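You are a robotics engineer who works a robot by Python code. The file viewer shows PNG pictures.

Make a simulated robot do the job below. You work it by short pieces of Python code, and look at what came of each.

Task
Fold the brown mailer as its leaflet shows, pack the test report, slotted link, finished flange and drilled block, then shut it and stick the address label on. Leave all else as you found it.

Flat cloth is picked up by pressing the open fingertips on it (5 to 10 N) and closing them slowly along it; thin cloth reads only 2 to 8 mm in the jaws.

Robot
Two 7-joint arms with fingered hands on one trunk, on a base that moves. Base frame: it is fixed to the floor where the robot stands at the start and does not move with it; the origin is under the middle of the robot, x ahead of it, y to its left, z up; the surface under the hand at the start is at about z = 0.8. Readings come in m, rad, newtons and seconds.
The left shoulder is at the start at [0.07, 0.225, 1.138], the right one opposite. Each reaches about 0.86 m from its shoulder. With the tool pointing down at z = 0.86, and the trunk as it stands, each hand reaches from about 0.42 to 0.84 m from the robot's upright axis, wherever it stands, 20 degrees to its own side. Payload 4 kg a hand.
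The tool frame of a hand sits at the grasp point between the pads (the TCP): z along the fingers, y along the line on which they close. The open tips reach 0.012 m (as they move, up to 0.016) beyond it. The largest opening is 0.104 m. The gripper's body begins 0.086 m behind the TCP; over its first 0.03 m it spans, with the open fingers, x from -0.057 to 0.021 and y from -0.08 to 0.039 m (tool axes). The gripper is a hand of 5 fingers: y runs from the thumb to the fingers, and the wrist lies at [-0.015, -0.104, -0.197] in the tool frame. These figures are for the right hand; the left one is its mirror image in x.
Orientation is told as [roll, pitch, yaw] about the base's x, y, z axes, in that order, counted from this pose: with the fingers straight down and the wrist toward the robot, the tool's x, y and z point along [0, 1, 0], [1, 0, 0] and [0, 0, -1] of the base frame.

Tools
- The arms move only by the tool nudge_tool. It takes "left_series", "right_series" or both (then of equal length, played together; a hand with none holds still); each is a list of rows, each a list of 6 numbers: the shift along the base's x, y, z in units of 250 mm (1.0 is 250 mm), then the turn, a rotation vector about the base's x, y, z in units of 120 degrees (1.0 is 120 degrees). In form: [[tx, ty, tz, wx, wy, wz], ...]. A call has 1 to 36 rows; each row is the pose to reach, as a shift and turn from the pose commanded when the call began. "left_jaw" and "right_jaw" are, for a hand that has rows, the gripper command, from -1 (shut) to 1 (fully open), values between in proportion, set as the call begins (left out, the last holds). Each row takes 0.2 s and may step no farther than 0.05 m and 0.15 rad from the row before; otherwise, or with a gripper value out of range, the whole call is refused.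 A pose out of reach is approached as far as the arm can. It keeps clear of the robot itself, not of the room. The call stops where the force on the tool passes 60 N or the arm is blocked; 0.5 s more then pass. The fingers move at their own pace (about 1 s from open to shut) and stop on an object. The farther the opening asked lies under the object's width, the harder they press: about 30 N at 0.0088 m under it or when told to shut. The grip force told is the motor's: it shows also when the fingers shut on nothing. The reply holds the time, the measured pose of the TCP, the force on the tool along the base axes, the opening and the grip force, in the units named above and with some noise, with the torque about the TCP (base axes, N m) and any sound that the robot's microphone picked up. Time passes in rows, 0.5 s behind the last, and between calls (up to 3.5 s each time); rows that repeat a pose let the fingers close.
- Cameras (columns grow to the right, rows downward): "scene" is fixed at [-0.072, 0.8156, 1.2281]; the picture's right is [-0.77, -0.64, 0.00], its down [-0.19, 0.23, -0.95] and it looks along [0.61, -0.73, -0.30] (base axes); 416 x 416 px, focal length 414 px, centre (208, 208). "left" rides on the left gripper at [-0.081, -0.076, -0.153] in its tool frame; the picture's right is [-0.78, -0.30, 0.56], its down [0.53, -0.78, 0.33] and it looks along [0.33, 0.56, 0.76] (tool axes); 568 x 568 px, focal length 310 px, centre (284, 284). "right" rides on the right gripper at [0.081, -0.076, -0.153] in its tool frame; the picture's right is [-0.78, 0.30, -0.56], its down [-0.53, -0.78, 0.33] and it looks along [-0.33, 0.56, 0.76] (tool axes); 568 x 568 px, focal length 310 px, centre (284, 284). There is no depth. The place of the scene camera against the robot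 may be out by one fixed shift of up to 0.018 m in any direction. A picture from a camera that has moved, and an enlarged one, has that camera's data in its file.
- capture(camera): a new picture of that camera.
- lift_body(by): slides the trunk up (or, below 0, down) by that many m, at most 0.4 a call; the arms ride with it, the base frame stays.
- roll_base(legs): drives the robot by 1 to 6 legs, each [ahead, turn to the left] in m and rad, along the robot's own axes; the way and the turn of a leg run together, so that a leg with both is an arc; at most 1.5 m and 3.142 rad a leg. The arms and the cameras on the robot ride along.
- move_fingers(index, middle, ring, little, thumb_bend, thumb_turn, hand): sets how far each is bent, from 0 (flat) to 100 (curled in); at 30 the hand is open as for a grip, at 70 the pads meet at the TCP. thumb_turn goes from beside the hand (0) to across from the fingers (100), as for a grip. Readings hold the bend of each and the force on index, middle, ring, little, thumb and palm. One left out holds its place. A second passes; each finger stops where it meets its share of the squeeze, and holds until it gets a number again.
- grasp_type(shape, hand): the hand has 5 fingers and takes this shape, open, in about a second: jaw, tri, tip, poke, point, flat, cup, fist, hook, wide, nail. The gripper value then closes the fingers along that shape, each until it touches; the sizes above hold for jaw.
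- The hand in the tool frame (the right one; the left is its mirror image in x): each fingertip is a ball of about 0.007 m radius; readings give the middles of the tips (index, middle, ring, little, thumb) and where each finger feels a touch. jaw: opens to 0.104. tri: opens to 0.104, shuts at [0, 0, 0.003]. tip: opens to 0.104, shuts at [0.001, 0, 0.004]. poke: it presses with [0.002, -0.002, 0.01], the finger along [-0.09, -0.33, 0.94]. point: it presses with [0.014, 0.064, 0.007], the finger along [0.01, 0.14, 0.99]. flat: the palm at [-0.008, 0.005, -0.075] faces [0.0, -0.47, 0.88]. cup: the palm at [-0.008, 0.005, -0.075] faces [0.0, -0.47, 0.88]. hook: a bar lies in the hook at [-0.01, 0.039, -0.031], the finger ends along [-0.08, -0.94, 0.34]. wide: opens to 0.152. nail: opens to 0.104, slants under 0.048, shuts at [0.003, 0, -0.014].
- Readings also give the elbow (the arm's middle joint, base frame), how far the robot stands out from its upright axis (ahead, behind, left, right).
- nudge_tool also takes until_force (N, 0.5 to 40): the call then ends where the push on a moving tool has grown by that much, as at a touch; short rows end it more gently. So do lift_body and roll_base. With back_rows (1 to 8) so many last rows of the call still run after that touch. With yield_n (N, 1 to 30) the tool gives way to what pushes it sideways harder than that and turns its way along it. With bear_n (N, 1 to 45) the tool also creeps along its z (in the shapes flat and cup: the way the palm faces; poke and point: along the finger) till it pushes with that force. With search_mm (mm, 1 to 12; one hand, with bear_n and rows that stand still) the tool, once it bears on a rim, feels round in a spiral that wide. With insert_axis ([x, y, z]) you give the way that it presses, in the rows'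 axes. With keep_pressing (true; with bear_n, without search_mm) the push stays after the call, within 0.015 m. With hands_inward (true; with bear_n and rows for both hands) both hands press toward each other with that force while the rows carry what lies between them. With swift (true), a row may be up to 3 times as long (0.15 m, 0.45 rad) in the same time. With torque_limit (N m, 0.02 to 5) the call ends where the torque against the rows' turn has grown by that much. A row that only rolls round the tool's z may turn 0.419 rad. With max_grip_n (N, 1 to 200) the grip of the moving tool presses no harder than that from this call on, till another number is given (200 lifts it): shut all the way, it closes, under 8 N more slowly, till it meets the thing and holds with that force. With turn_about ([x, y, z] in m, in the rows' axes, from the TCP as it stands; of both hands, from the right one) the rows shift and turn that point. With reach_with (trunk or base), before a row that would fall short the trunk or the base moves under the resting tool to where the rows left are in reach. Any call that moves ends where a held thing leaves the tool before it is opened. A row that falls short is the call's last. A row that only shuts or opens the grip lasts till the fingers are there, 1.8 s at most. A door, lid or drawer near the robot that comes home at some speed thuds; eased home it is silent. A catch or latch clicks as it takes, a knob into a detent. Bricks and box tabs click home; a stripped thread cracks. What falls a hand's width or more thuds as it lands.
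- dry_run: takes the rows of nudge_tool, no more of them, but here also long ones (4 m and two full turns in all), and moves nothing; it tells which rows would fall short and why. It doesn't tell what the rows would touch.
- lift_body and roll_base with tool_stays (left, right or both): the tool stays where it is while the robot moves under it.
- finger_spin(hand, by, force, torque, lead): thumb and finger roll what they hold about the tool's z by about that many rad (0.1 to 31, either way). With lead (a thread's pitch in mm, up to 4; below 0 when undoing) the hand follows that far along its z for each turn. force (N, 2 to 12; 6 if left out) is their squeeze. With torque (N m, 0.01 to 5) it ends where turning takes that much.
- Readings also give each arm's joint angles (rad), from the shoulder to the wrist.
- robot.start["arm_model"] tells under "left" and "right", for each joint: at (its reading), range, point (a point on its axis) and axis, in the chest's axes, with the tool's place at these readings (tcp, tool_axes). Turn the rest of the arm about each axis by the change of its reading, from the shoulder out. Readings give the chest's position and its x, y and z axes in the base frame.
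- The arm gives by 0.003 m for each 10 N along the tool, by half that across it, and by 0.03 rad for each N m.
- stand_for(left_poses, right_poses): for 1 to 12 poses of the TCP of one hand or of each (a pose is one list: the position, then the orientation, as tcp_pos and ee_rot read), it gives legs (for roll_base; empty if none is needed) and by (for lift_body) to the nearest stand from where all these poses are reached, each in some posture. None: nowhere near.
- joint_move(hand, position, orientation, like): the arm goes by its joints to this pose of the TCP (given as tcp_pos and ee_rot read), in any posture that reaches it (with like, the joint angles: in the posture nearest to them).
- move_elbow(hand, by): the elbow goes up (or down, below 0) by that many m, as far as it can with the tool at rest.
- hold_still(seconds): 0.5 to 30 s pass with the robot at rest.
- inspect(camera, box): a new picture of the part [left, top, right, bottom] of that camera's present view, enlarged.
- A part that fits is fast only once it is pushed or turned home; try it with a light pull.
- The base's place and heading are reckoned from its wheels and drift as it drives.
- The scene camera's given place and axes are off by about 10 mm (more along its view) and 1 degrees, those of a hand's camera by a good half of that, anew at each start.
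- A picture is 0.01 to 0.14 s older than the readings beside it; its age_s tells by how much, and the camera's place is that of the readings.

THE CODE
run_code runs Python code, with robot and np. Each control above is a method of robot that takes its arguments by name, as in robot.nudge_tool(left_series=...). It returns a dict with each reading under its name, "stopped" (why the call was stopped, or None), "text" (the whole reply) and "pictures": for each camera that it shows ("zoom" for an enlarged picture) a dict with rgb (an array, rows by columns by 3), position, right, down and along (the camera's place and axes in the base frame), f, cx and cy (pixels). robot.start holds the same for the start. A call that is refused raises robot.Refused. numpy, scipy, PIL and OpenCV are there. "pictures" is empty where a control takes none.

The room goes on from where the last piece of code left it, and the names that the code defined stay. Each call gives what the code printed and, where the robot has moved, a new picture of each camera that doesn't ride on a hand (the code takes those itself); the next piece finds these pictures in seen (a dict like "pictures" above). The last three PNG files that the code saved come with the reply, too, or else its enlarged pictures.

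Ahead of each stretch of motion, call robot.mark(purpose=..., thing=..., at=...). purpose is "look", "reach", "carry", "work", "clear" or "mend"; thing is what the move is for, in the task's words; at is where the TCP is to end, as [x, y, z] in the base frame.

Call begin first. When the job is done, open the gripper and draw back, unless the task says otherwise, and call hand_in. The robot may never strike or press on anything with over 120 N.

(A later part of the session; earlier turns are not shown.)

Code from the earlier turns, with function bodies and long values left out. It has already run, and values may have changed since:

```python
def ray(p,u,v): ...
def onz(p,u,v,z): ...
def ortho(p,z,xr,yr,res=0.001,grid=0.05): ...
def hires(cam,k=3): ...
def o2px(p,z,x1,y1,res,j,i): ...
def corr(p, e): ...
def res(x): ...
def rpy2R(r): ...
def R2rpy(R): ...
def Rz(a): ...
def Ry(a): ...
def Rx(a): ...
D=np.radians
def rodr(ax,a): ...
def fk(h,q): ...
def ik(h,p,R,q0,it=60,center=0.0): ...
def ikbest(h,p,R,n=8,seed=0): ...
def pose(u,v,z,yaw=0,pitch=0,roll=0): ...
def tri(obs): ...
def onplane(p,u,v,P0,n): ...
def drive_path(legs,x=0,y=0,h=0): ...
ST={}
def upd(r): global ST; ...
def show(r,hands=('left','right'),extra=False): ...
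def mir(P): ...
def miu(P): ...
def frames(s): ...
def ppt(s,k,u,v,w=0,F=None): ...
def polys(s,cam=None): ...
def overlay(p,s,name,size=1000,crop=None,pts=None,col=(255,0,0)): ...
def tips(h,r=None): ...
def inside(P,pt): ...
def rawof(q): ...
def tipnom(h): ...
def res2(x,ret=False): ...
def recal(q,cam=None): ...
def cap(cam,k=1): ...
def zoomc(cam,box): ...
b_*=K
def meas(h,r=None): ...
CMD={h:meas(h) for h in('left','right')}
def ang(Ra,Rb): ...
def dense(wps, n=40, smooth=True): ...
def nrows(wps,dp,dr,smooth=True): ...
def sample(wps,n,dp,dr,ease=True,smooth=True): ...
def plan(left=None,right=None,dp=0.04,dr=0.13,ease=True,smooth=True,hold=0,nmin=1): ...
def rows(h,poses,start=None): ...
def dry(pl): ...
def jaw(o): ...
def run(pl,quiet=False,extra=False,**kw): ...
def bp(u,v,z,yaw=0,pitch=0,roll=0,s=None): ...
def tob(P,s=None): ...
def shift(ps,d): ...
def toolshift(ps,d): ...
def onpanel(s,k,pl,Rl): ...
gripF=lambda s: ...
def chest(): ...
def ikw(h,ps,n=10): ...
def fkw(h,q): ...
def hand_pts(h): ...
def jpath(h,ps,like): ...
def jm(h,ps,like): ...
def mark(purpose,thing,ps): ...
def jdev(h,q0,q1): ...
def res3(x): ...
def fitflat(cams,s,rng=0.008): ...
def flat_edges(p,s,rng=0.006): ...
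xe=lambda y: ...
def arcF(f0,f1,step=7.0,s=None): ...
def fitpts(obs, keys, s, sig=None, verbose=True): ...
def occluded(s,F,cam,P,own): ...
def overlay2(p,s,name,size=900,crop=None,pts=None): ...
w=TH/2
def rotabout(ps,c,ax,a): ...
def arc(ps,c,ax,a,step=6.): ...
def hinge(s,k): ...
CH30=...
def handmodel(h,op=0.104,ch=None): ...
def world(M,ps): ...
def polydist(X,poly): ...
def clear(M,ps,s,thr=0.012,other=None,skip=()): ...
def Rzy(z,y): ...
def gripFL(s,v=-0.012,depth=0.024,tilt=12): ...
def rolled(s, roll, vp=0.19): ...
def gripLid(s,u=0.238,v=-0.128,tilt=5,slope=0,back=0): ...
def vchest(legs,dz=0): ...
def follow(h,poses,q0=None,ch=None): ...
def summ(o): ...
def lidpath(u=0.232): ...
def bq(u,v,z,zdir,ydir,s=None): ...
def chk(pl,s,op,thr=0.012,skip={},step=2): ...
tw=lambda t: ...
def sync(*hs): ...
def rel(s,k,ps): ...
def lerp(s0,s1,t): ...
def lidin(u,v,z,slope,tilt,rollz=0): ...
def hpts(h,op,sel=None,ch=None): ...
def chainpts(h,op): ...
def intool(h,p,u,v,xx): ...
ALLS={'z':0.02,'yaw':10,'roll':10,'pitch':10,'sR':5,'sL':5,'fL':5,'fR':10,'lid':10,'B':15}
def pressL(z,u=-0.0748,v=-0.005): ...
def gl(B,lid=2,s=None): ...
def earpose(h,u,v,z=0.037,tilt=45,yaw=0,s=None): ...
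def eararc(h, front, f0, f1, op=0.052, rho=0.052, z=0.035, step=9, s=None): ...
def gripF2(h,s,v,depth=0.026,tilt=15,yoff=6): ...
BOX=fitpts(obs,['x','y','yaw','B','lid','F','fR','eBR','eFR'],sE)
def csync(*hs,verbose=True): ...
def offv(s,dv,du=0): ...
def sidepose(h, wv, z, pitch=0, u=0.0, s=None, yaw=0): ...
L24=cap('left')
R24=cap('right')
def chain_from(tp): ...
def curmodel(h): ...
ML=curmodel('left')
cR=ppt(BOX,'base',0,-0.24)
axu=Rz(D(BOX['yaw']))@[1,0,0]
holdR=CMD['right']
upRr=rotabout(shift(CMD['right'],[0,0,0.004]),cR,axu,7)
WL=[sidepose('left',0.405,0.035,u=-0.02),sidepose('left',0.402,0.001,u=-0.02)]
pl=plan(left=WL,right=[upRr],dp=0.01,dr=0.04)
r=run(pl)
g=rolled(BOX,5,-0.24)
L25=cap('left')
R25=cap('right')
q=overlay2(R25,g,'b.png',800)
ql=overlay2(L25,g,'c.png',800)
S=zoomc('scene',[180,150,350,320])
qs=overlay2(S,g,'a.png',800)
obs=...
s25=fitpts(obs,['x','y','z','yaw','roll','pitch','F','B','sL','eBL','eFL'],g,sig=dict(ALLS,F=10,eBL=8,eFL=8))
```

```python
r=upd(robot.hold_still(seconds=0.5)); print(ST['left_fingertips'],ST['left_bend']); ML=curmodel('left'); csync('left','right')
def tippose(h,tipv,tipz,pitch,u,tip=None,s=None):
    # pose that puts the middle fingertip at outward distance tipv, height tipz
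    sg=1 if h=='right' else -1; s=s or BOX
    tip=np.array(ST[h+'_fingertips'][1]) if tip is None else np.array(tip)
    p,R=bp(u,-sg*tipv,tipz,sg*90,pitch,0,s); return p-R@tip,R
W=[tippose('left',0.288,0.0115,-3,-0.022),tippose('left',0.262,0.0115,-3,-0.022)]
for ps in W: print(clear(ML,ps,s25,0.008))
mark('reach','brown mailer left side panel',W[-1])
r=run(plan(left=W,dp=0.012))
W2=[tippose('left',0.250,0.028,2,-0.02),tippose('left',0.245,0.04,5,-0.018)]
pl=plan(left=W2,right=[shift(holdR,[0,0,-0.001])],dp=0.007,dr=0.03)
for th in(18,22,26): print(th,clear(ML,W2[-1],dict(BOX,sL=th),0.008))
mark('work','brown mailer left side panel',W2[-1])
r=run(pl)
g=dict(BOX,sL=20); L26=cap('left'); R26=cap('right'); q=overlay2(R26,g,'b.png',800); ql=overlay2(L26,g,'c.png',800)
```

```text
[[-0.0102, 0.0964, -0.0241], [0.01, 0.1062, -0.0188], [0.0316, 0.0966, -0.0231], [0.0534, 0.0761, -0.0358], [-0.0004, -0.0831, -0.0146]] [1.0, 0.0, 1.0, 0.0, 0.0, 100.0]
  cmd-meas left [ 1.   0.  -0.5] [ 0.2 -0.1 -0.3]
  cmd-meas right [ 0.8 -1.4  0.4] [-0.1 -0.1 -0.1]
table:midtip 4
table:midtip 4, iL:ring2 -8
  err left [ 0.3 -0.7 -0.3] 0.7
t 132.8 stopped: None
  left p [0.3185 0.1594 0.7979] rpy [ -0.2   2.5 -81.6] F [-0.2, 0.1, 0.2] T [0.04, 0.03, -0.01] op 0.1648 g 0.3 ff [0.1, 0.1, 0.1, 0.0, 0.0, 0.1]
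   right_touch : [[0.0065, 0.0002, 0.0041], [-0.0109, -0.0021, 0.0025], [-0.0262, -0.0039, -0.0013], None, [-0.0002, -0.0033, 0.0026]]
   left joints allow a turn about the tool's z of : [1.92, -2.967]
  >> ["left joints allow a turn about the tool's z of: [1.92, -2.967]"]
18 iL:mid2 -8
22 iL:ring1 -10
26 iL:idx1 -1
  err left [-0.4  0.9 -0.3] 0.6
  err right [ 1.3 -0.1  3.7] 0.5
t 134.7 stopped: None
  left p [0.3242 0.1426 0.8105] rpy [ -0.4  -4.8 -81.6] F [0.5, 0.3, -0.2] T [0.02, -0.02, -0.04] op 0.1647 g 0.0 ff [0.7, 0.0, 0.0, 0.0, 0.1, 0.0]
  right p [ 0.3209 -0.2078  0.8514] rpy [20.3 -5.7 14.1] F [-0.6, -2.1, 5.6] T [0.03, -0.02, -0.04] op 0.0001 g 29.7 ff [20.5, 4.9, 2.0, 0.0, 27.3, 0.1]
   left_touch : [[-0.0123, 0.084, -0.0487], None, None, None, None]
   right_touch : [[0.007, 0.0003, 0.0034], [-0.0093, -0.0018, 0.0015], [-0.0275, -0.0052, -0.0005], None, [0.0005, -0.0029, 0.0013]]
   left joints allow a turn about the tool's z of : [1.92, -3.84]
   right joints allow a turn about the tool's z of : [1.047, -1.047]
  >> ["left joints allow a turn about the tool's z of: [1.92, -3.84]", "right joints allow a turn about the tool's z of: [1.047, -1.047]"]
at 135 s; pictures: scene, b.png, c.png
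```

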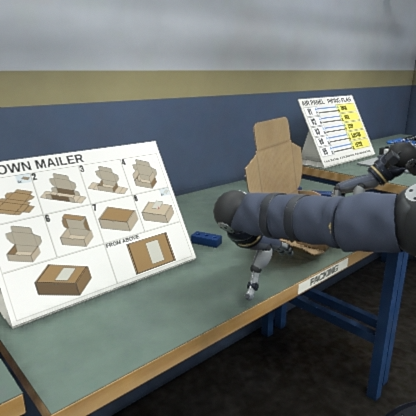

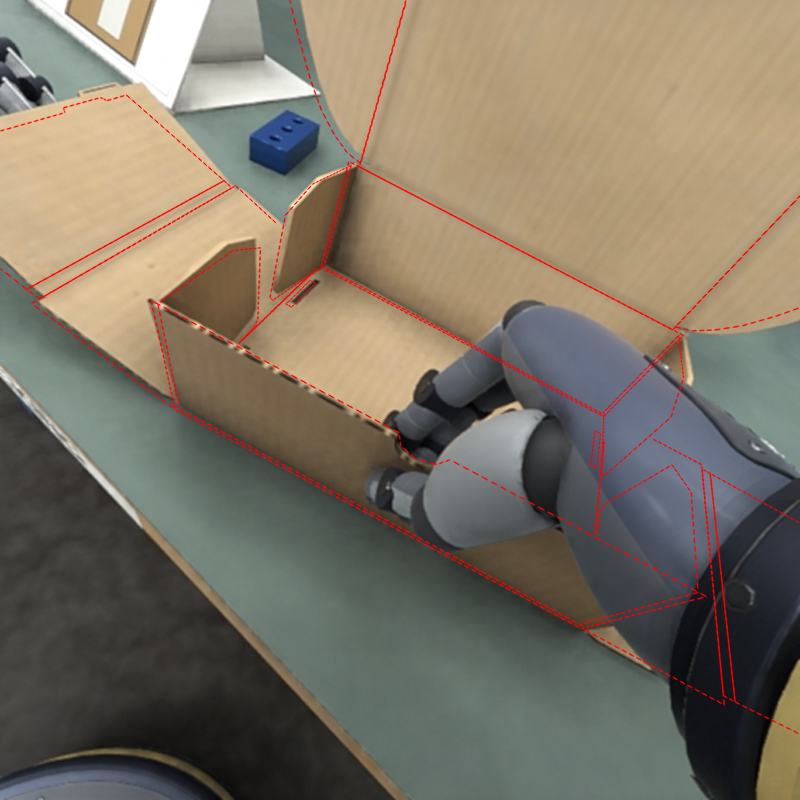

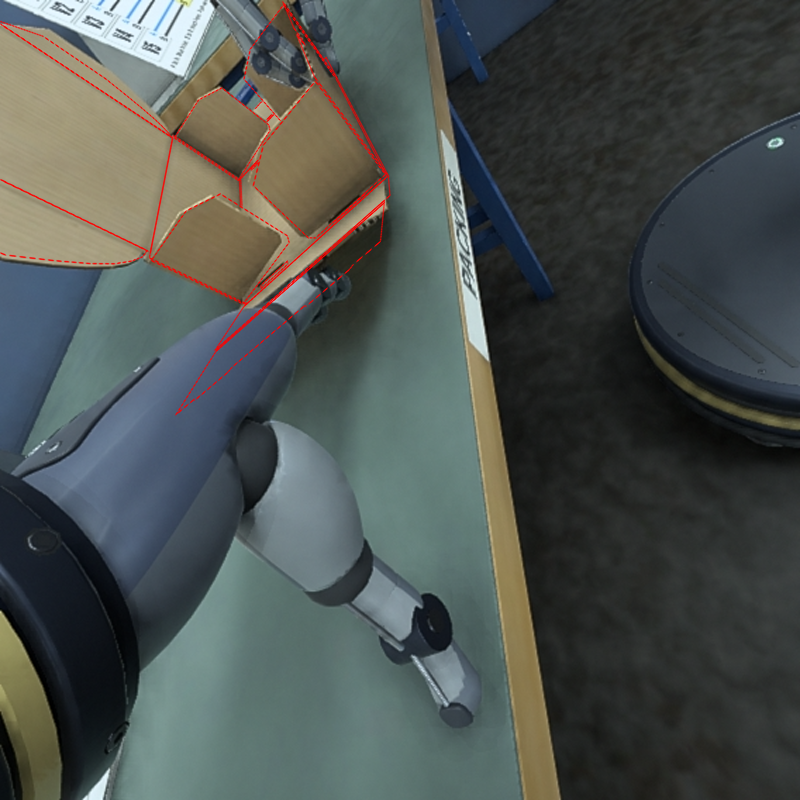

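```python
csync('left',verbose=False)
def sidearc(h,a0,a1,r0,r1,p0,p1,u,n,tip=None):
    return [tippose(h,b_+(r0+(r1-r0)*t)*np.cos(D(a0+(a1-a0)*t)),0.001+(r0+(r1-r0)*t)*np.sin(D(a0+(a1-a0)*t)),p0+(p1-p0)*t,u,tip) for t in np.linspace(0,1,n+1)[1:]]
A=sidearc('left',18,83,0.129,0.135,5,8,-0.008,11)
for ps,th in zip(A[::2],np.linspace(30,87,11)[::2]): print(round(th),clear(ML,ps,dict(BOX,sL=th),0.008,(handmodel('right',0),CMD['right'])))
mark('work','brown mailer left side wall',A[-1])
r=run({'left':A+[A[-1]]}); show(r,('right',))
g=dict(BOX,sL=85,iL=3); L27=cap('left'); R27=cap('right'); q=overlay2(R27,g,'b.png',800); ql=overlay2(L27,g,'c.png',800)
```

```text
30 iL:idx1 -7
41 iL:idx1 -1
53 iL:midtip 0
64 iL:midtip -1
76 iL:midtip -1
87 iL:midtip -2
  err left [-1.1 -0.4  0.2] 0.5
t 137.6 stopped: None
  left p [0.3481 0.0319 0.9045] rpy [ -0.4  -8.1 -81.8] F [-0.1, 0.1, 0.2] T [-0.01, -0.02, -0.03] op 0.1657 g 0.2 ff [0.0, 0.7, 0.0, 0.0, 0.1, 0.1]
   left_touch : [None, [0.0104, 0.1208, -0.0301], None, None, None]
   right_touch : [[0.0072, -0.0008, 0.0036], [-0.0079, -0.0028, 0.0021], [-0.0271, -0.0043, 0.0008], None, [0.0004, -0.002, 0.0021]]
   left joints allow a turn about the tool's z of : [2.269, -3.491]
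  >> ["left joints allow a turn about the tool's z of: [2.269, -3.491]"]
t 137.6 stopped: None
  right p [ 0.3211 -0.2077  0.8513] rpy [20.3 -5.7 14.1] F [-1.2, -1.6, 7.7] T [0.0, 0.01, -0.07] op 0.0001 g 29.6 ff [20.9, 4.6, 2.0, 0.1, 27.5, 0.0]
   left_touch : [None, [0.0104, 0.1208, -0.0301], None, None, None]
   right_touch : [[0.0072, -0.0008, 0.0036], [-0.0079, -0.0028, 0.0021], [-0.0271, -0.0043, 0.0008], None, [0.0004, -0.002, 0.0021]]
   left joints allow a turn about the tool's z of : [2.269, -3.491]
at 138 s; pictures: scene, b.png, c.png
```

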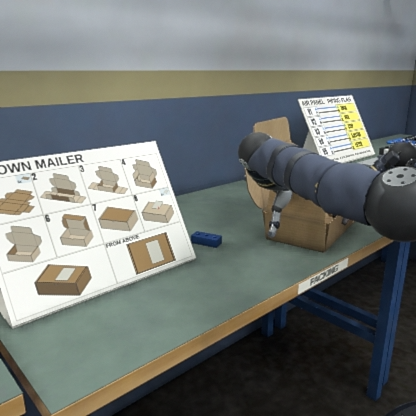

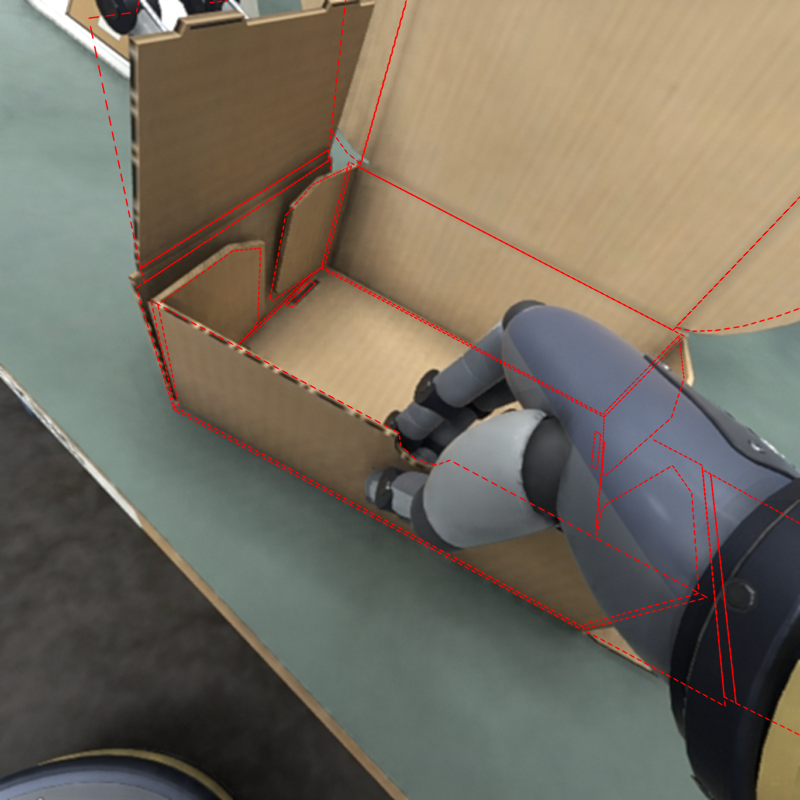

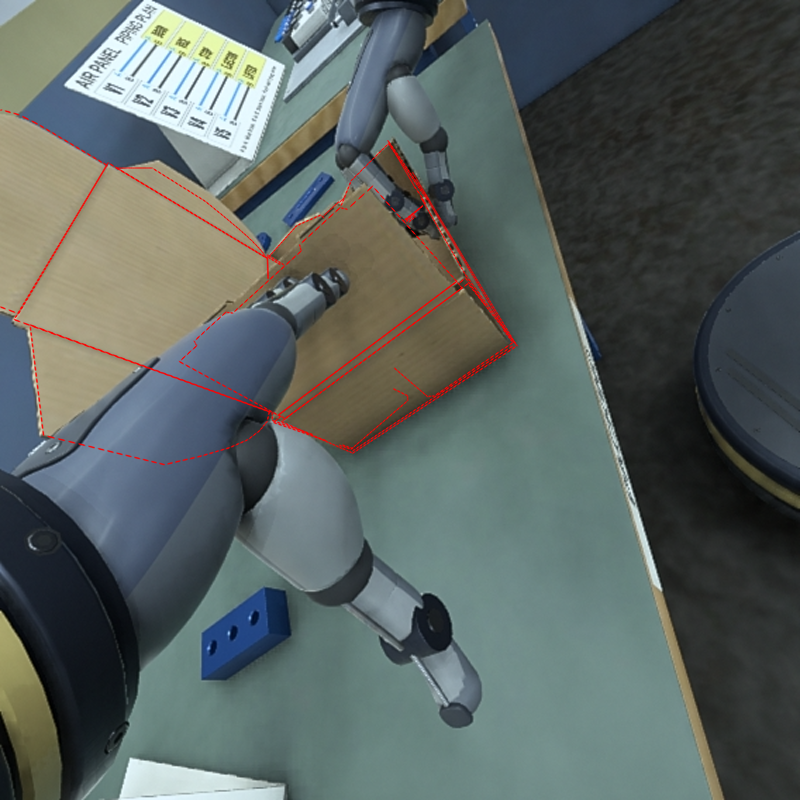

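```python
print(ST['left_fingertips'],tob(tips('left')).round(3))
def rollstate(h,psi,s=None,side=90,share=0.5):
    c='L' if h=='left' else 'R'; return dict(s or BOX,**{'s'+c:side,'p'+c:psi*share,'i'+c:psi*(1-share)})
def rollpose(h,psi,pitch,rho=0.05,tip=None,u=-0.002,s=None,off=0.0092):
    sg=1 if h=='left' else -1; st=rollstate(h,psi,s); P=tob(ppt(st,'iL' if h=='left' else 'iR',u,sg*(0.208+rho),-off),s)
    return tippose(h,abs(P[1]),P[2],pitch,u,tip,s),st
BL=offv(BOX,-0.001)
TM=np.array([0.011,0.046,0.004]); M77=handmodel('left',0.077)
csync('left',verbose=False)
W=[];SS=[]
for psi,pt,rho in[(8,14,0.05),(30,18,0.05),(52,21,0.048),(74,23,0.046),(94,24,0.044)]:
    ps,st=rollpose('left',psi,pt,rho,TM,s=BL); W.append(ps); SS.append(st); print(psi,tob(ps[0]).round(3),clear(M77,ps,st,0.008,(handmodel('right',0),CMD['right'])))
p1=plan(left=W[:1],dp=0.022,ease=False)['left']; print(len(p1))
sv=CMD['left']; CMD['left']=W[0]; p2=plan(left=W[1:],dp=0.011,ease=False)['left']; CMD['left']=sv
mark('work','brown mailer left inner wall',W[-1])
r=run({'left':p1+p2},left_jaw=2*0.077/0.152-1,extra=True); show(r,('right',))
g=SS[-1]; L28=cap('left'); R28=cap('right'); q=overlay2(R28,g,'b.png',800,crop=[0,0.05,0.6,0.65]); ql=overlay2(L28,g,'c.png',800)
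```

```text
[[-0.012, 0.0973, -0.0245], [0.0146, 0.1128, -0.0286], [0.0328, 0.0978, -0.0238], [0.0534, 0.0761, -0.0358], [-0.0004, -0.0831, -0.0146]] [[-0.032  0.145  0.143]
 [-0.005  0.13   0.149]
 [ 0.013  0.145  0.142]
 [ 0.034  0.168  0.15 ]
 [-0.021  0.322  0.107]]
8 [-0.013  0.168  0.131] iL:mid2 -1
30 [-0.013  0.147  0.124] iL:midtip 1
52 [-0.013  0.13   0.11 ] iL:midtip 1
74 [-0.013  0.119  0.093] iL:midtip 1
94 [-0.013  0.115  0.076] iL:midtip 1
4
  err left [-0.8 -0.1  0.7] 0.3
t 140.5 stopped: None
  left p [ 0.3716 -0.0887  0.8767] rpy [  0.2 -24.1 -82.2] F [-1.1, 1.8, 3.3] T [-0.16, -0.05, 0.01] op 0.0776 g 0.1 ff [0.0, 3.5, 0.0, 0.0, 0.0, 0.1]
    q [0.768, 0.585, -0.93, 1.487, 1.88, -1.08, -1.211] elbow [0.0795, 0.2105, 1.0121] bend [40.0, 40.0, 40.0, 42.0, 39.0, 99.0] 
    tips [[-0.0056, 0.0462, 0.0047], [0.0111, 0.0457, 0.0043], [0.028, 0.0459, 0.0001], [0.0415, 0.0458, -0.014], [-0.0001, -0.0459, 0.0033]]
   left_touch : [None, [0.0098, 0.0468, 0.0114], None, None, None]
   right_touch : [[0.0063, 0.0005, 0.0037], [-0.0111, -0.0019, 0.0013], [-0.0274, -0.0044, -0.0005], None, [0.0005, -0.0017, 0.0023]]
   left joints allow a turn about the tool's z of : [2.269, -3.491]
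  >> ["left joints allow a turn about the tool's z of: [2.269, -3.491]"]
t 140.5 stopped: None
  right p [ 0.321  -0.2076  0.8514] rpy [20.3 -5.7 14.1] F [0.0, -1.9, 6.7] T [0.02, 0.04, -0.02] op 0.0001 g 29.7 ff [21.1, 4.2, 2.6, 0.0, 26.9, 0.1]
   left_touch : [None, [0.0098, 0.0468, 0.0114], None, None, None]
   right_touch : [[0.0063, 0.0005, 0.0037], [-0.0111, -0.0019, 0.0013], [-0.0274, -0.0044, -0.0005], None, [0.0005, -0.0017, 0.0023]]
   left joints allow a turn about the tool's z of : [2.269, -3.491]
at 140 s; pictures: scene, b.png, c.png
```

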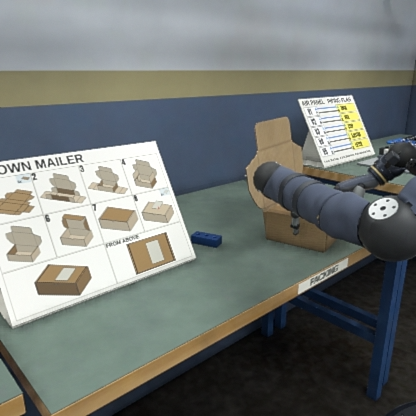

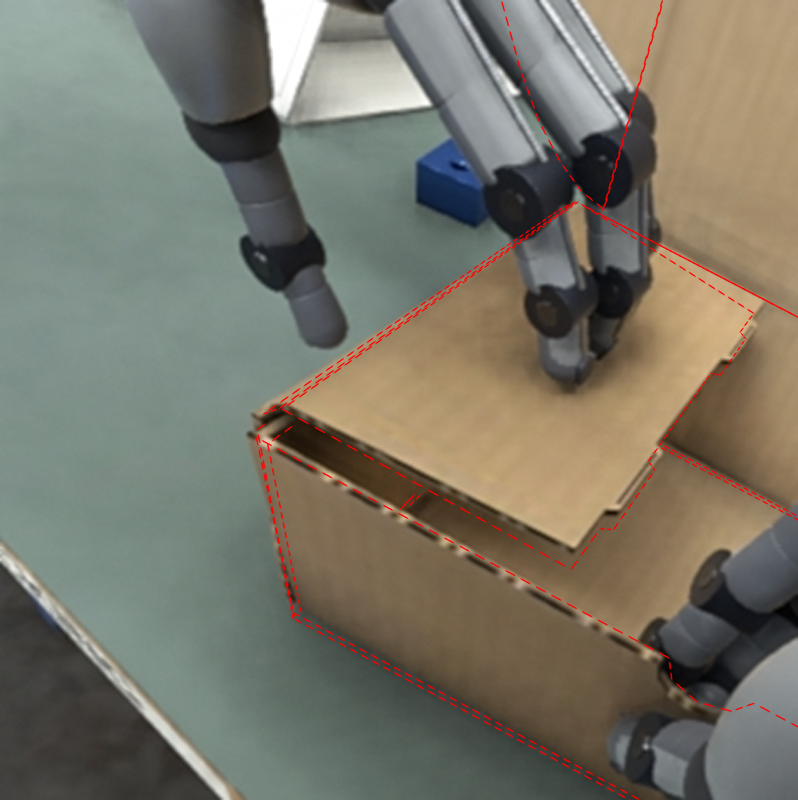

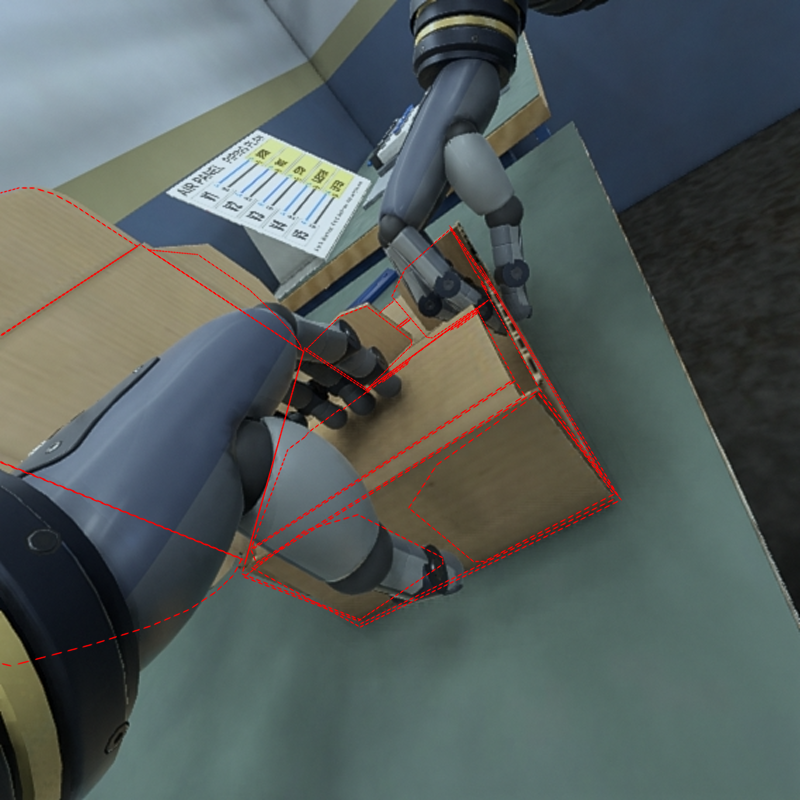

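```python
mark('work','brown mailer left inner wall',sidepose('left',0.112,0.043))
r=upd(robot.move_fingers(thumb_bend=61,hand='left')); show(r,('left',),True); print(tob(tips('left')).round(4))
csync('left'); ML=curmodel('left'); TT=np.array(ST['left_fingertips'][4]); th0=tob(tips('left'))[4]
u0=th0[0]
W=[tippose('left',0.1305,z,pt,u0,TT) for z,pt in[(0.058,18),(0.050,11),(0.043,4),(0.038,-1)]]
for ps in W:
    F=tob(ps[0]+ps[1]@ST['left_fingertips'][1]); ps_=[p_ for p_ in range(90,180) if 'iL' not in clear(ML,ps,rollstate('left',p_),0.0)][0]; print(F.round(3),ps_,clear(ML,ps,rollstate('left',ps_),0.006,(handmodel('right',0),CMD['right'])))
```

```text
t 141.4 stopped: None
  left p [ 0.3716 -0.0888  0.8765] rpy [  0.2 -24.1 -82. ] F [-0.6, 1.7, 3.2] T [-0.16, -0.04, 0.01] op 0.0511 g 1.5 ff [0.1, 3.1, 0.0, 0.0, 0.0, 0.0]
    q [0.768, 0.585, -0.93, 1.489, 1.878, -1.08, -1.211] elbow [0.0795, 0.2105, 1.0121] bend [40.0, 40.0, 40.0, 42.0, 48.0, 99.0] 
    tips [[-0.0056, 0.0462, 0.0047], [0.0111, 0.0457, 0.0043], [0.028, 0.0459, 0.0001], [0.0415, 0.0458, -0.014], [-0.0028, -0.0202, 0.003]]
   left_touch : [None, [0.0104, 0.0453, 0.0121], None, None, None]
   right_touch : [[0.0052, 0.0009, 0.0039], [-0.0111, -0.0013, 0.0025], [-0.0267, -0.0042, 0.0007], None, [-0.0005, -0.0032, 0.0018]]
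[[-0.0195  0.0711  0.0912]
 [-0.0028  0.0717  0.0914]
 [ 0.0141  0.0732  0.0954]
 [ 0.0276  0.0791  0.1082]
 [-0.0166  0.1324  0.0656]]
  cmd-meas left [ 0.6  0.2 -0.4] [-0.2  0.5 -0.3]
[-0.003  0.067  0.077] 108 eFL:thumbtip 0, sL:thumbtip -0, iL:idxtip 0
[-0.003  0.066  0.061] 123 eFL:thumbtip 0, sL:thumbtip -0, iL:midtip 1
[-0.003  0.065  0.046] 134 eFL:thumbtip 0, sL:thumbtip -0, iL:midtip 1
[-0.003  0.065  0.036] 140 eFL:thumbtip 0, sL:thumbtip -0, iL:midtip 1
at 141 s; pictures: scene
```

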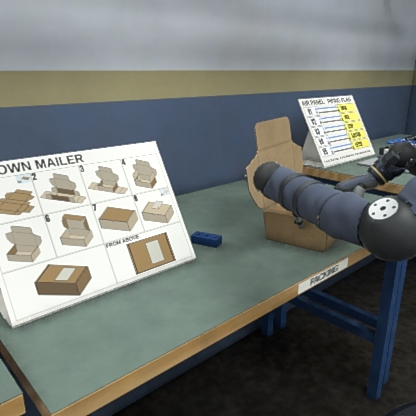

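```python
r=run(plan(left=W,dp=0.007,dr=0.07,hold=1),until_force=20); show(r,('right',))
g=rollstate('left',138); L29=cap('left'); R29=cap('right'); q=overlay2(R29,g,'b.png',800,crop=[0,0.05,0.6,0.65]); ql=overlay2(L29,g,'c.png',700)
```

```text
resync left 0.0149 0.062
t 143.9 stopped: stopped in row 9 (left hand): the force on the tool changed by as much as was asked; the commanded pose now lies on the row's line, as far along as the tool got
  left p [ 0.3743 -0.0976  0.8548] rpy [  1.5  -2.2 -82.4] F [-1.9, 0.7, 4.9] T [-0.22, -0.04, -0.06] op 0.0554 g 3.8 ff [2.5, 2.3, 0.0, 0.1, 2.4, 0.0]
   left_touch : [[-0.0056, 0.0444, 0.0076], [0.01, 0.0472, 0.0095], None, None, [-0.0042, -0.0172, 0.0027]]
   right_touch : [[0.0071, 0.0, 0.0035], [-0.0113, -0.0018, 0.0024], [-0.027, -0.0038, -0.0003], None, [0.0, -0.0034, 0.0021]]
   left joints allow a turn about the tool's z of : [2.443, -2.269]
  >> ["left joints allow a turn about the tool's z of: [2.443, -2.269]", "stopped in row 9 (left hand): the force on the tool changed by as much as was asked; the commanded pose now lies on the row's line, as far along as the tool got"]
t 143.9 stopped: stopped in row 9 (left hand): the force on the tool changed by as much as was asked; the commanded pose now lies on the row's line, as far along as the tool got
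  right p [ 0.321  -0.2063  0.8514] rpy [20.3 -6.  14. ] F [-0.2, 0.1, 1.8] T [-0.02, -0.01, -0.05] op 0.0001 g 29.7 ff [19.7, 3.7, 2.1, 0.0, 26.4, 0.0]
   left_touch : [[-0.0056, 0.0444, 0.0076], [0.01, 0.0472, 0.0095], None, None, [-0.0042, -0.0172, 0.0027]]
   right_touch : [[0.0071, 0.0, 0.0035], [-0.0113, -0.0018, 0.0024], [-0.027, -0.0038, -0.0003], None, [0.0, -0.0034, 0.0021]]
   left joints allow a turn about the tool's z of : [2.443, -2.269]
at 144 s; pictures: scene, b.png, c.png
```

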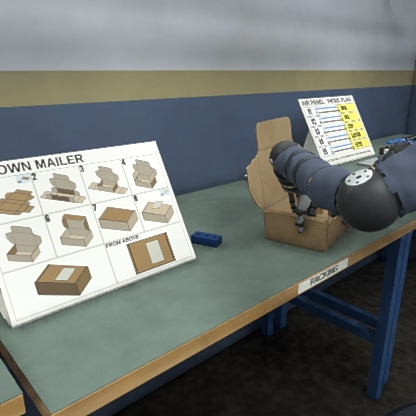

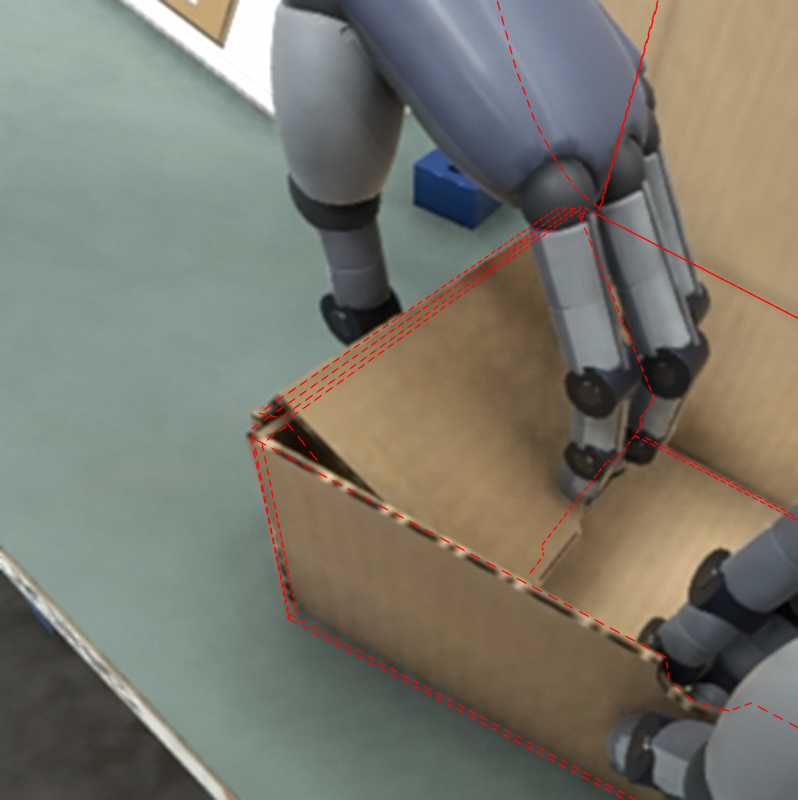

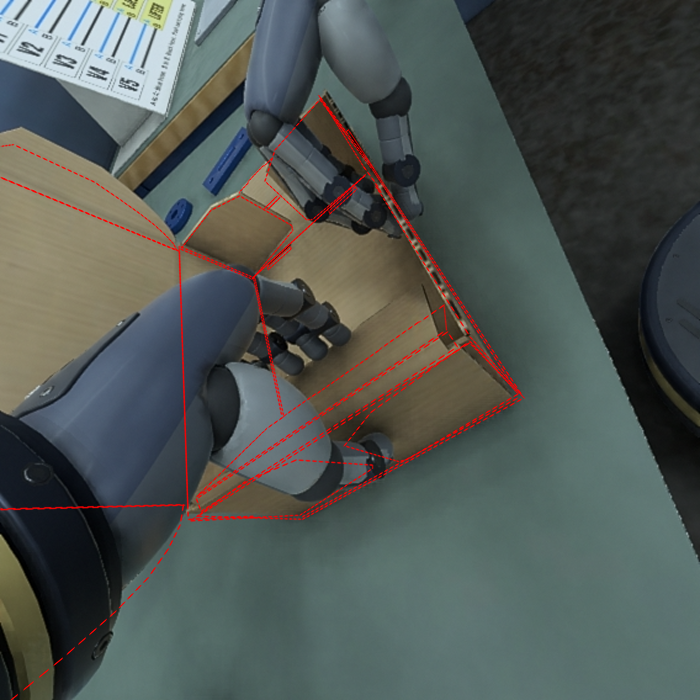

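```python
Za=zoomc('right',[75,175,175,275]); za=overlay(Za,None,'a.png',900)
Zb=zoomc('left',[310,215,410,315]); zb=overlay(Zb,None,'b.png',900)
Zc=zoomc('scene',[255,175,345,265]); zc=overlay(Zc,None,'c.png',900)
print(tob(tips('left')).round(4)); print(ST['left_joint angles'])
```

```text
[[-0.0188  0.0588  0.0534]
 [-0.002   0.0578  0.0534]
 [ 0.0153  0.06    0.0573]
 [ 0.0284  0.0606  0.0717]
 [-0.0157  0.1289  0.0507]]
[0.953, 0.517, -1.159, 1.545, 1.522, -1.121, -0.857]
at 144 s; pictures: a.png, b.png, c.png
```

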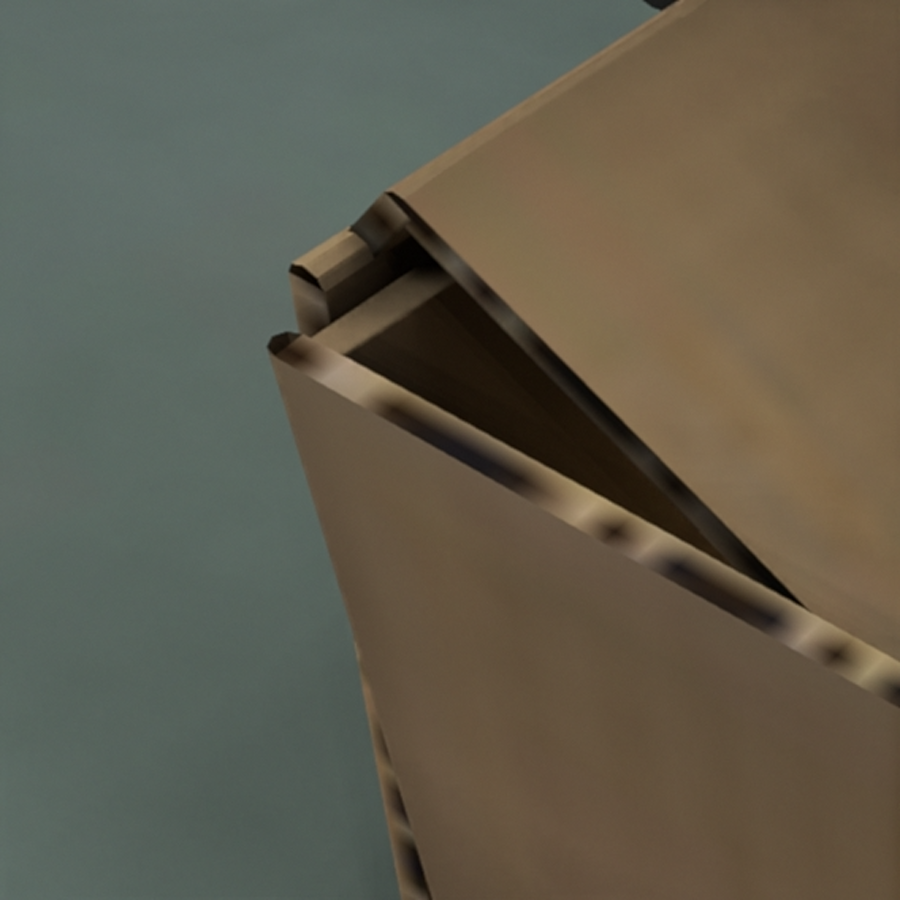

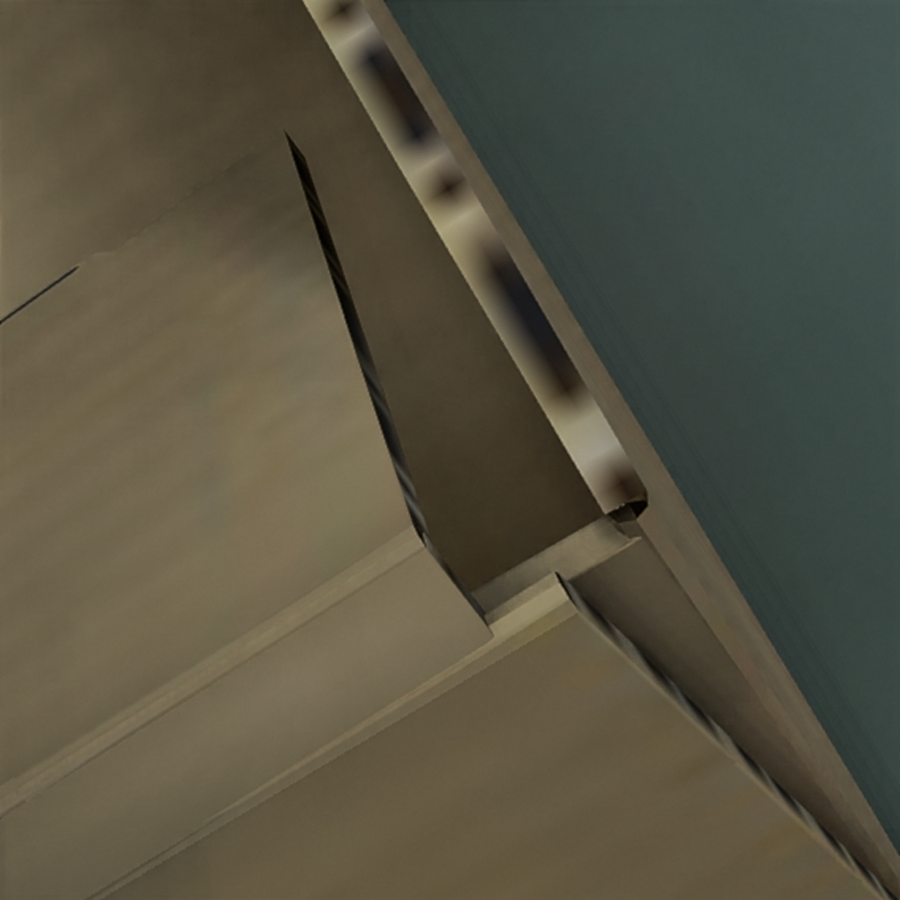

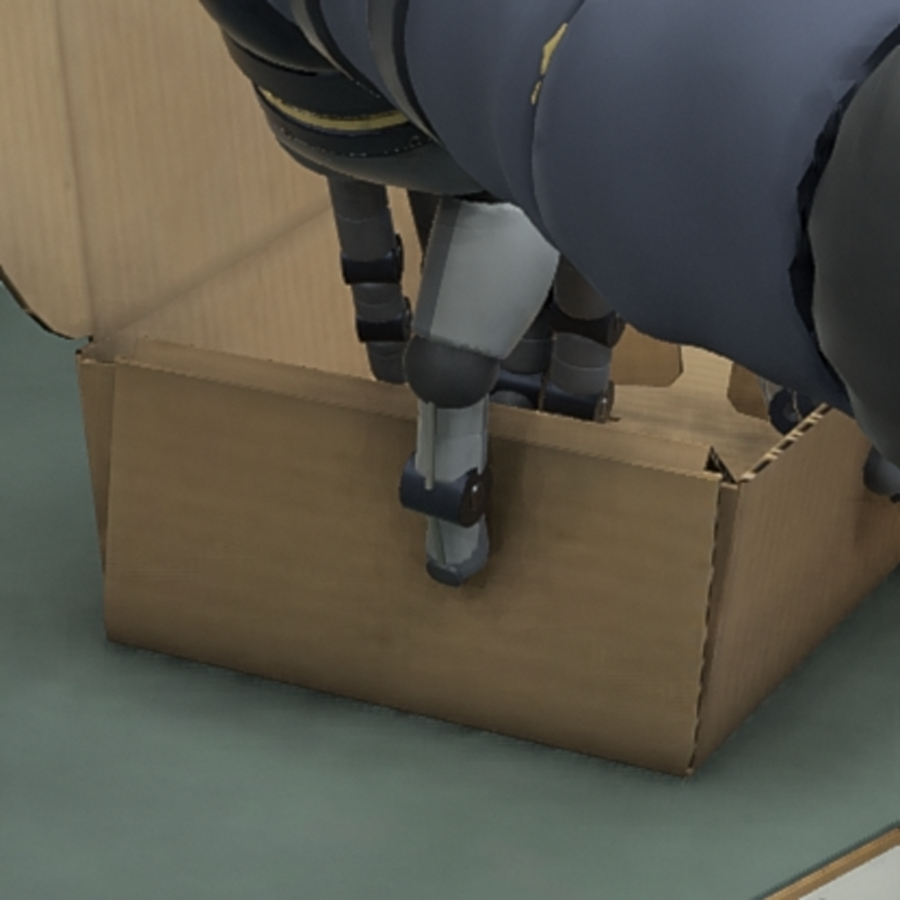

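```python
g=dict(BOX,sL=90,pL=45,iL=78)
obs=[(zb,('iL',-0.0732,0.2839,-w),(287,131)),(zb,('iL',-0.0758,0.208,-w),(416,532)),(zb,('sL',-0.0801,0.2013,-w),(572,600)),(zb,('F',-0.1568,0.1204),(628,510)),(za,('iL',-0.0758,0.208,-w),(390,192)),(za,('sL',-0.0801,0.2013,-w),(293,268)),(za,('F',-0.1568,0.1204),(283,343)),
(zc,('sL',-0.0801,0.122,-w),(690,775)),(zc,('sL',0.0801,0.122,-w),(107,638)),(zc,('sL',0.0801,0.2013,-w),(115,360)),(zc,('sL',-0.0801,0.2013,-w),(718,478)),(zc,('B',0.1568,0.1204),(80,355)),(zc,('F',-0.1568,0.1204),(740,482)),(q,('iL',-0.0565,0.2839,-w),(540,584)) ]
s29=fitpts(obs[:-1],['x','y','yaw','F','B','sL','pL','iL'],g)
overlay2(R29,s29,'a.png',900,crop=[0.05,0.1,0.55,0.6]); Zd=zoomc('right',[170,90,310,230]); overlay(Zd,None,'b.png',900);
Ze=zoomc('left',[120,170,320,370]); overlay(Ze,None,'c.png',800);
```

```text
{'x': 0.4033, 'y': -0.2015, 'yaw': 7.4, 'F': 86.1, 'B': 80.4, 'sL': 89.5, 'pL': 31.5, 'iL': 93.1} res mm [0.3 0.3 1.2 1.3 0.5 0.6 0.7 0.6 1.  1.  1.3 0.4 0.9]
at 144 s; pictures: a.png, b.png, c.png
```

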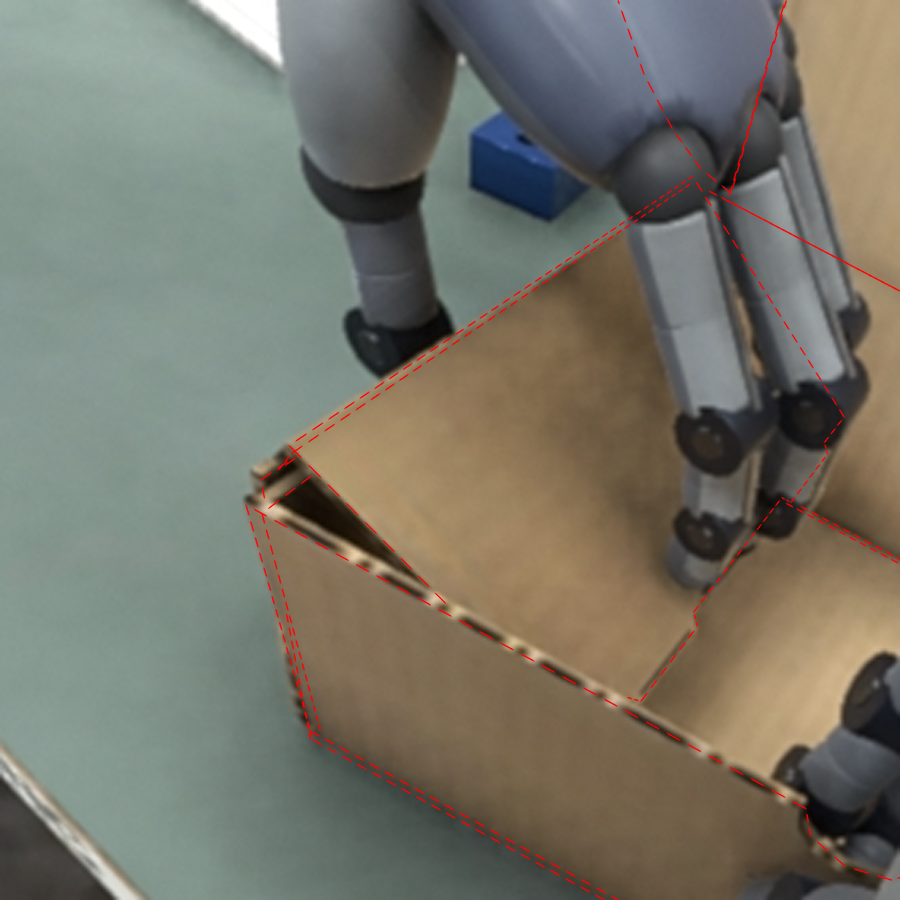

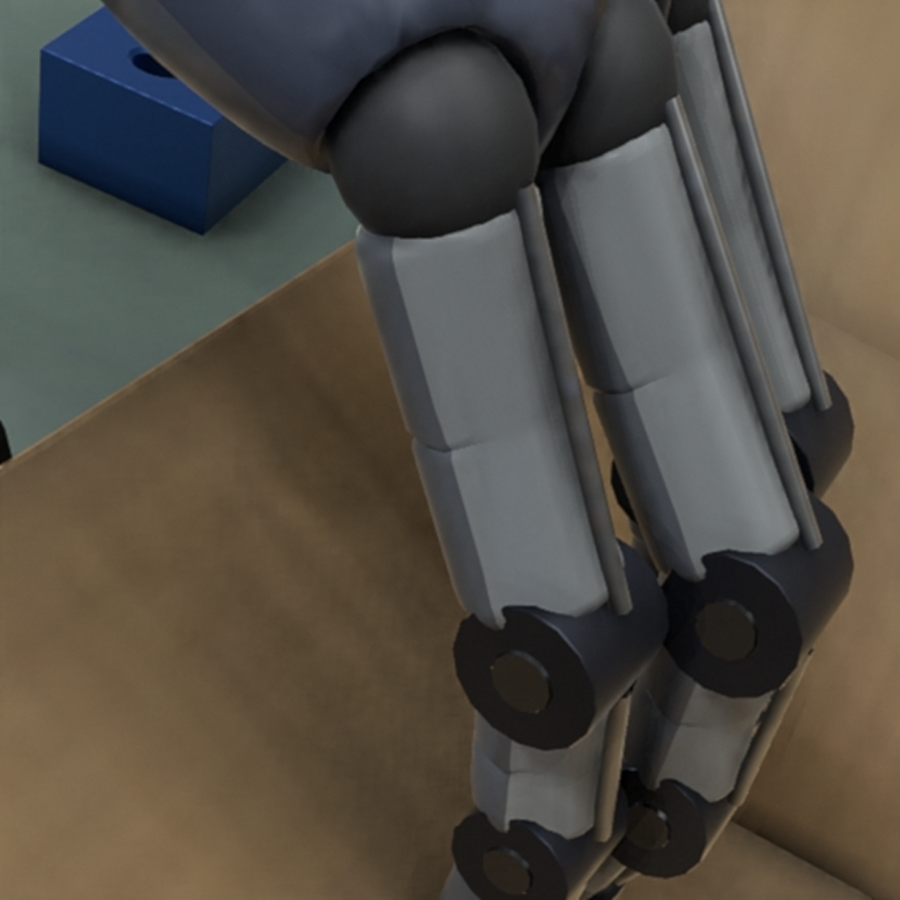

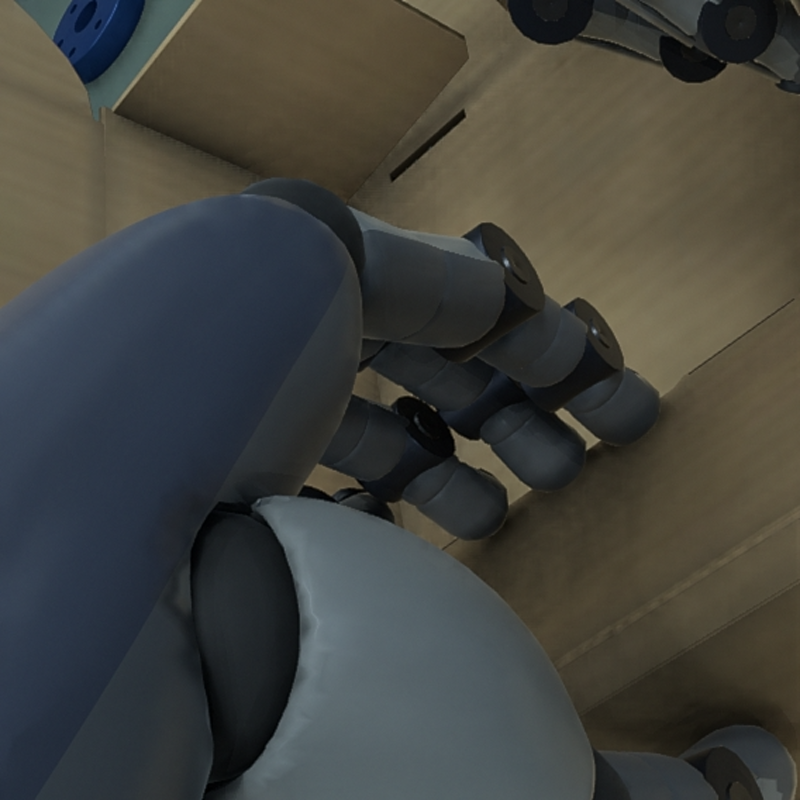

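```python
BOX.update(x=s29['x'],y=s29['y'],yaw=s29['yaw'],F=86,B=80.4,sL=89.5,pL=40,iL=70)
S=zoomc('scene',[215,95,345,225]); qs=overlay2(S,BOX,'a.png',800)
csync('left','right')
top=tob(ppt(BOX,'tk',0.3825,0)); print(top)
hook0=bp(top[0]-0.012,-0.035,top[2]-0.024,0,8)
WR=[toolshift(CMD['right'],[0,0,-0.045]),bp(-0.01,-0.03,0.24,3,4),bp(0.075,-0.035,top[2]+0.03,0,8),bp(top[0]-0.008,-0.035,top[2]+0.022,0,8),hook0]
upL=tippose('left',0.1305,0.061,12,u0,TT)
pl=plan(left=[upL],right=WR,dp=0.04); chk(pl,BOX,{'left':ML,'right':0.06},thr=0.008,skip={'left':('iL','sL','eFL')},step=1); dry(pl)
```

```text
cmd-meas left [ 1.4  0.4 -2.2] [0.6 0.4 0.1]
  cmd-meas right [-0.2 -0.4 -1.3] [-0.1 -0.2 -0.1]
[ 0.1296 -0.      0.3005]
   left 0 pL:thumb1 3
   left 1 pL:thumb1 3
   left 2 pL:thumb1 4
   left 3 pL:thumb1 4
   left 4 pL:thumb1 5
   left 5 pL:thumb1 5
   left 6 pL:thumb2 6
   left 7 pL:thumb2 6
   left 8 pL:thumb2 6
   left 9 pL:thumb2 6
   left 10 pL:thumb2 6
   left 11 pL:thumb2 6
   left 12 pL:thumb2 6
left 13 rows ('margin 0.85 err 0.0000 step 0.02', array([ 0.95,  0.51, -1.15,  1.54,  1.52, -1.13, -0.86]), array([ 0.83,  0.53, -0.97,  1.51,  1.64, -1.16, -1.01]))
right 13 rows ('margin 0.11 err 0.0000 step 0.33', array([ 0.23,  0.64, -0.78,  2.3 ,  0.18, -1.24,  1.12]), array([ 1.68,  0.62, -1.56,  1.78,  0.92, -1.38,  1.29]))
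every row is in reach
left fingertips at the last pose, as now bent (base frame): [[0.375, -0.14, 0.875], [0.392, -0.139, 0.874], [0.408, -0.134, 0.878], [0.422, -0.129, 0.891], [0.369, -0.071, 0.86]]
right fingertips at the last pose, as now bent (base frame): [[0.528, -0.215, 1.073], [0.529, -0.232, 1.075], [0.529, -0.249, 1.076], [0.531, -0.264, 1.088], [0.517, -0.222, 1.072]]
at 144 s; pictures: scene, a.png
```

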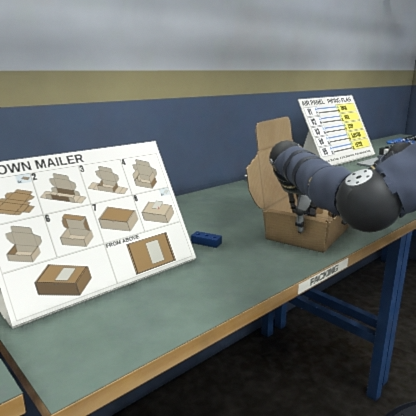

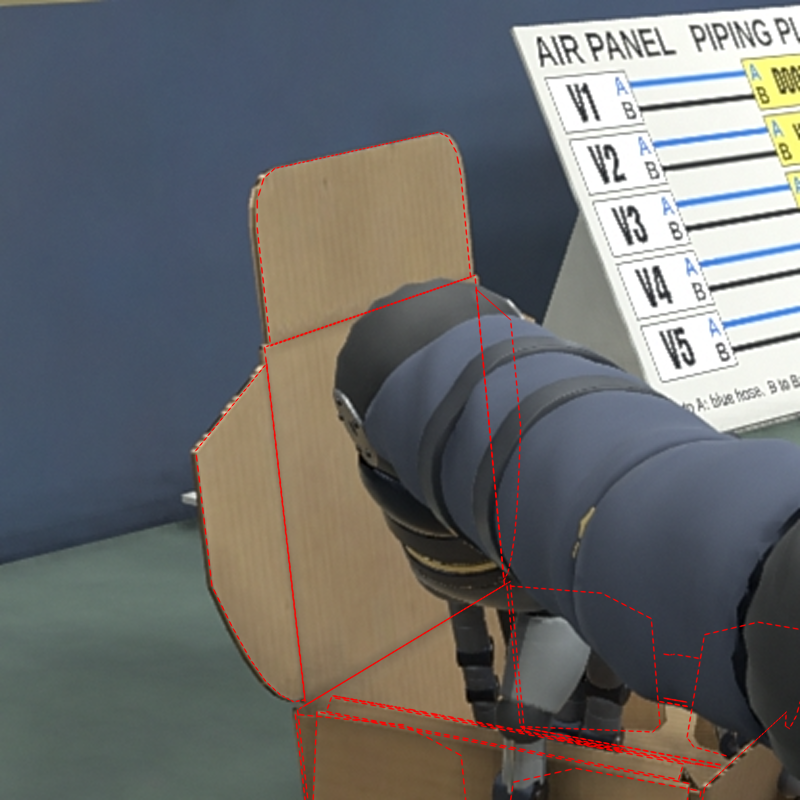

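```python
pl={'left':pl['left'][:1]+pl['left'],'right':[CMD['right']]+pl['right']}
mark('mend','brown mailer back wall',hook0)
r=run(pl,right_jaw=jaw(0.05))
R30=cap('right'); q=overlay2(R30,BOX,'b.png',800); S=zoomc('scene',[215,75,385,245]); qs=overlay2(S,BOX,'a.png',800)
```

```text
err left [ 0.5 -0.5 -0.4] 0.6
  err right [ 0.7 -0.7  0.4] 0.4
t 147.1 stopped: None
  left p [ 0.3757 -0.0933  0.8676] rpy [ -0.5 -11.8 -82.2] F [-0.3, -0.4, 0.8] T [-0.01, -0.03, -0.02] op 0.0525 g 1.0 ff [0.3, 0.5, 0.1, 0.0, 0.6, 0.1]
  right p [ 0.5251 -0.2217  1.0768] rpy [ 0.2 -7.6  7.3] F [0.4, 0.7, 1.4] T [-0.01, 0.04, -0.02] op 0.0497 g 0.1 ff [0.0, 0.0, 0.1, 0.0, 0.0, 0.0]
   left_touch : [None, [0.0129, 0.0459, 0.0115], None, None, [-0.0027, -0.0143, 0.0037]]
   left joints allow a turn about the tool's z of : [2.269, -2.443]
   right joints allow a turn about the tool's z of : [2.443, -2.618]
  >> ["left joints allow a turn about the tool's z of: [2.269, -2.443]", "right joints allow a turn about the tool's z of: [2.443, -2.618]"]
at 147 s; pictures: scene, b.png, a.png
```

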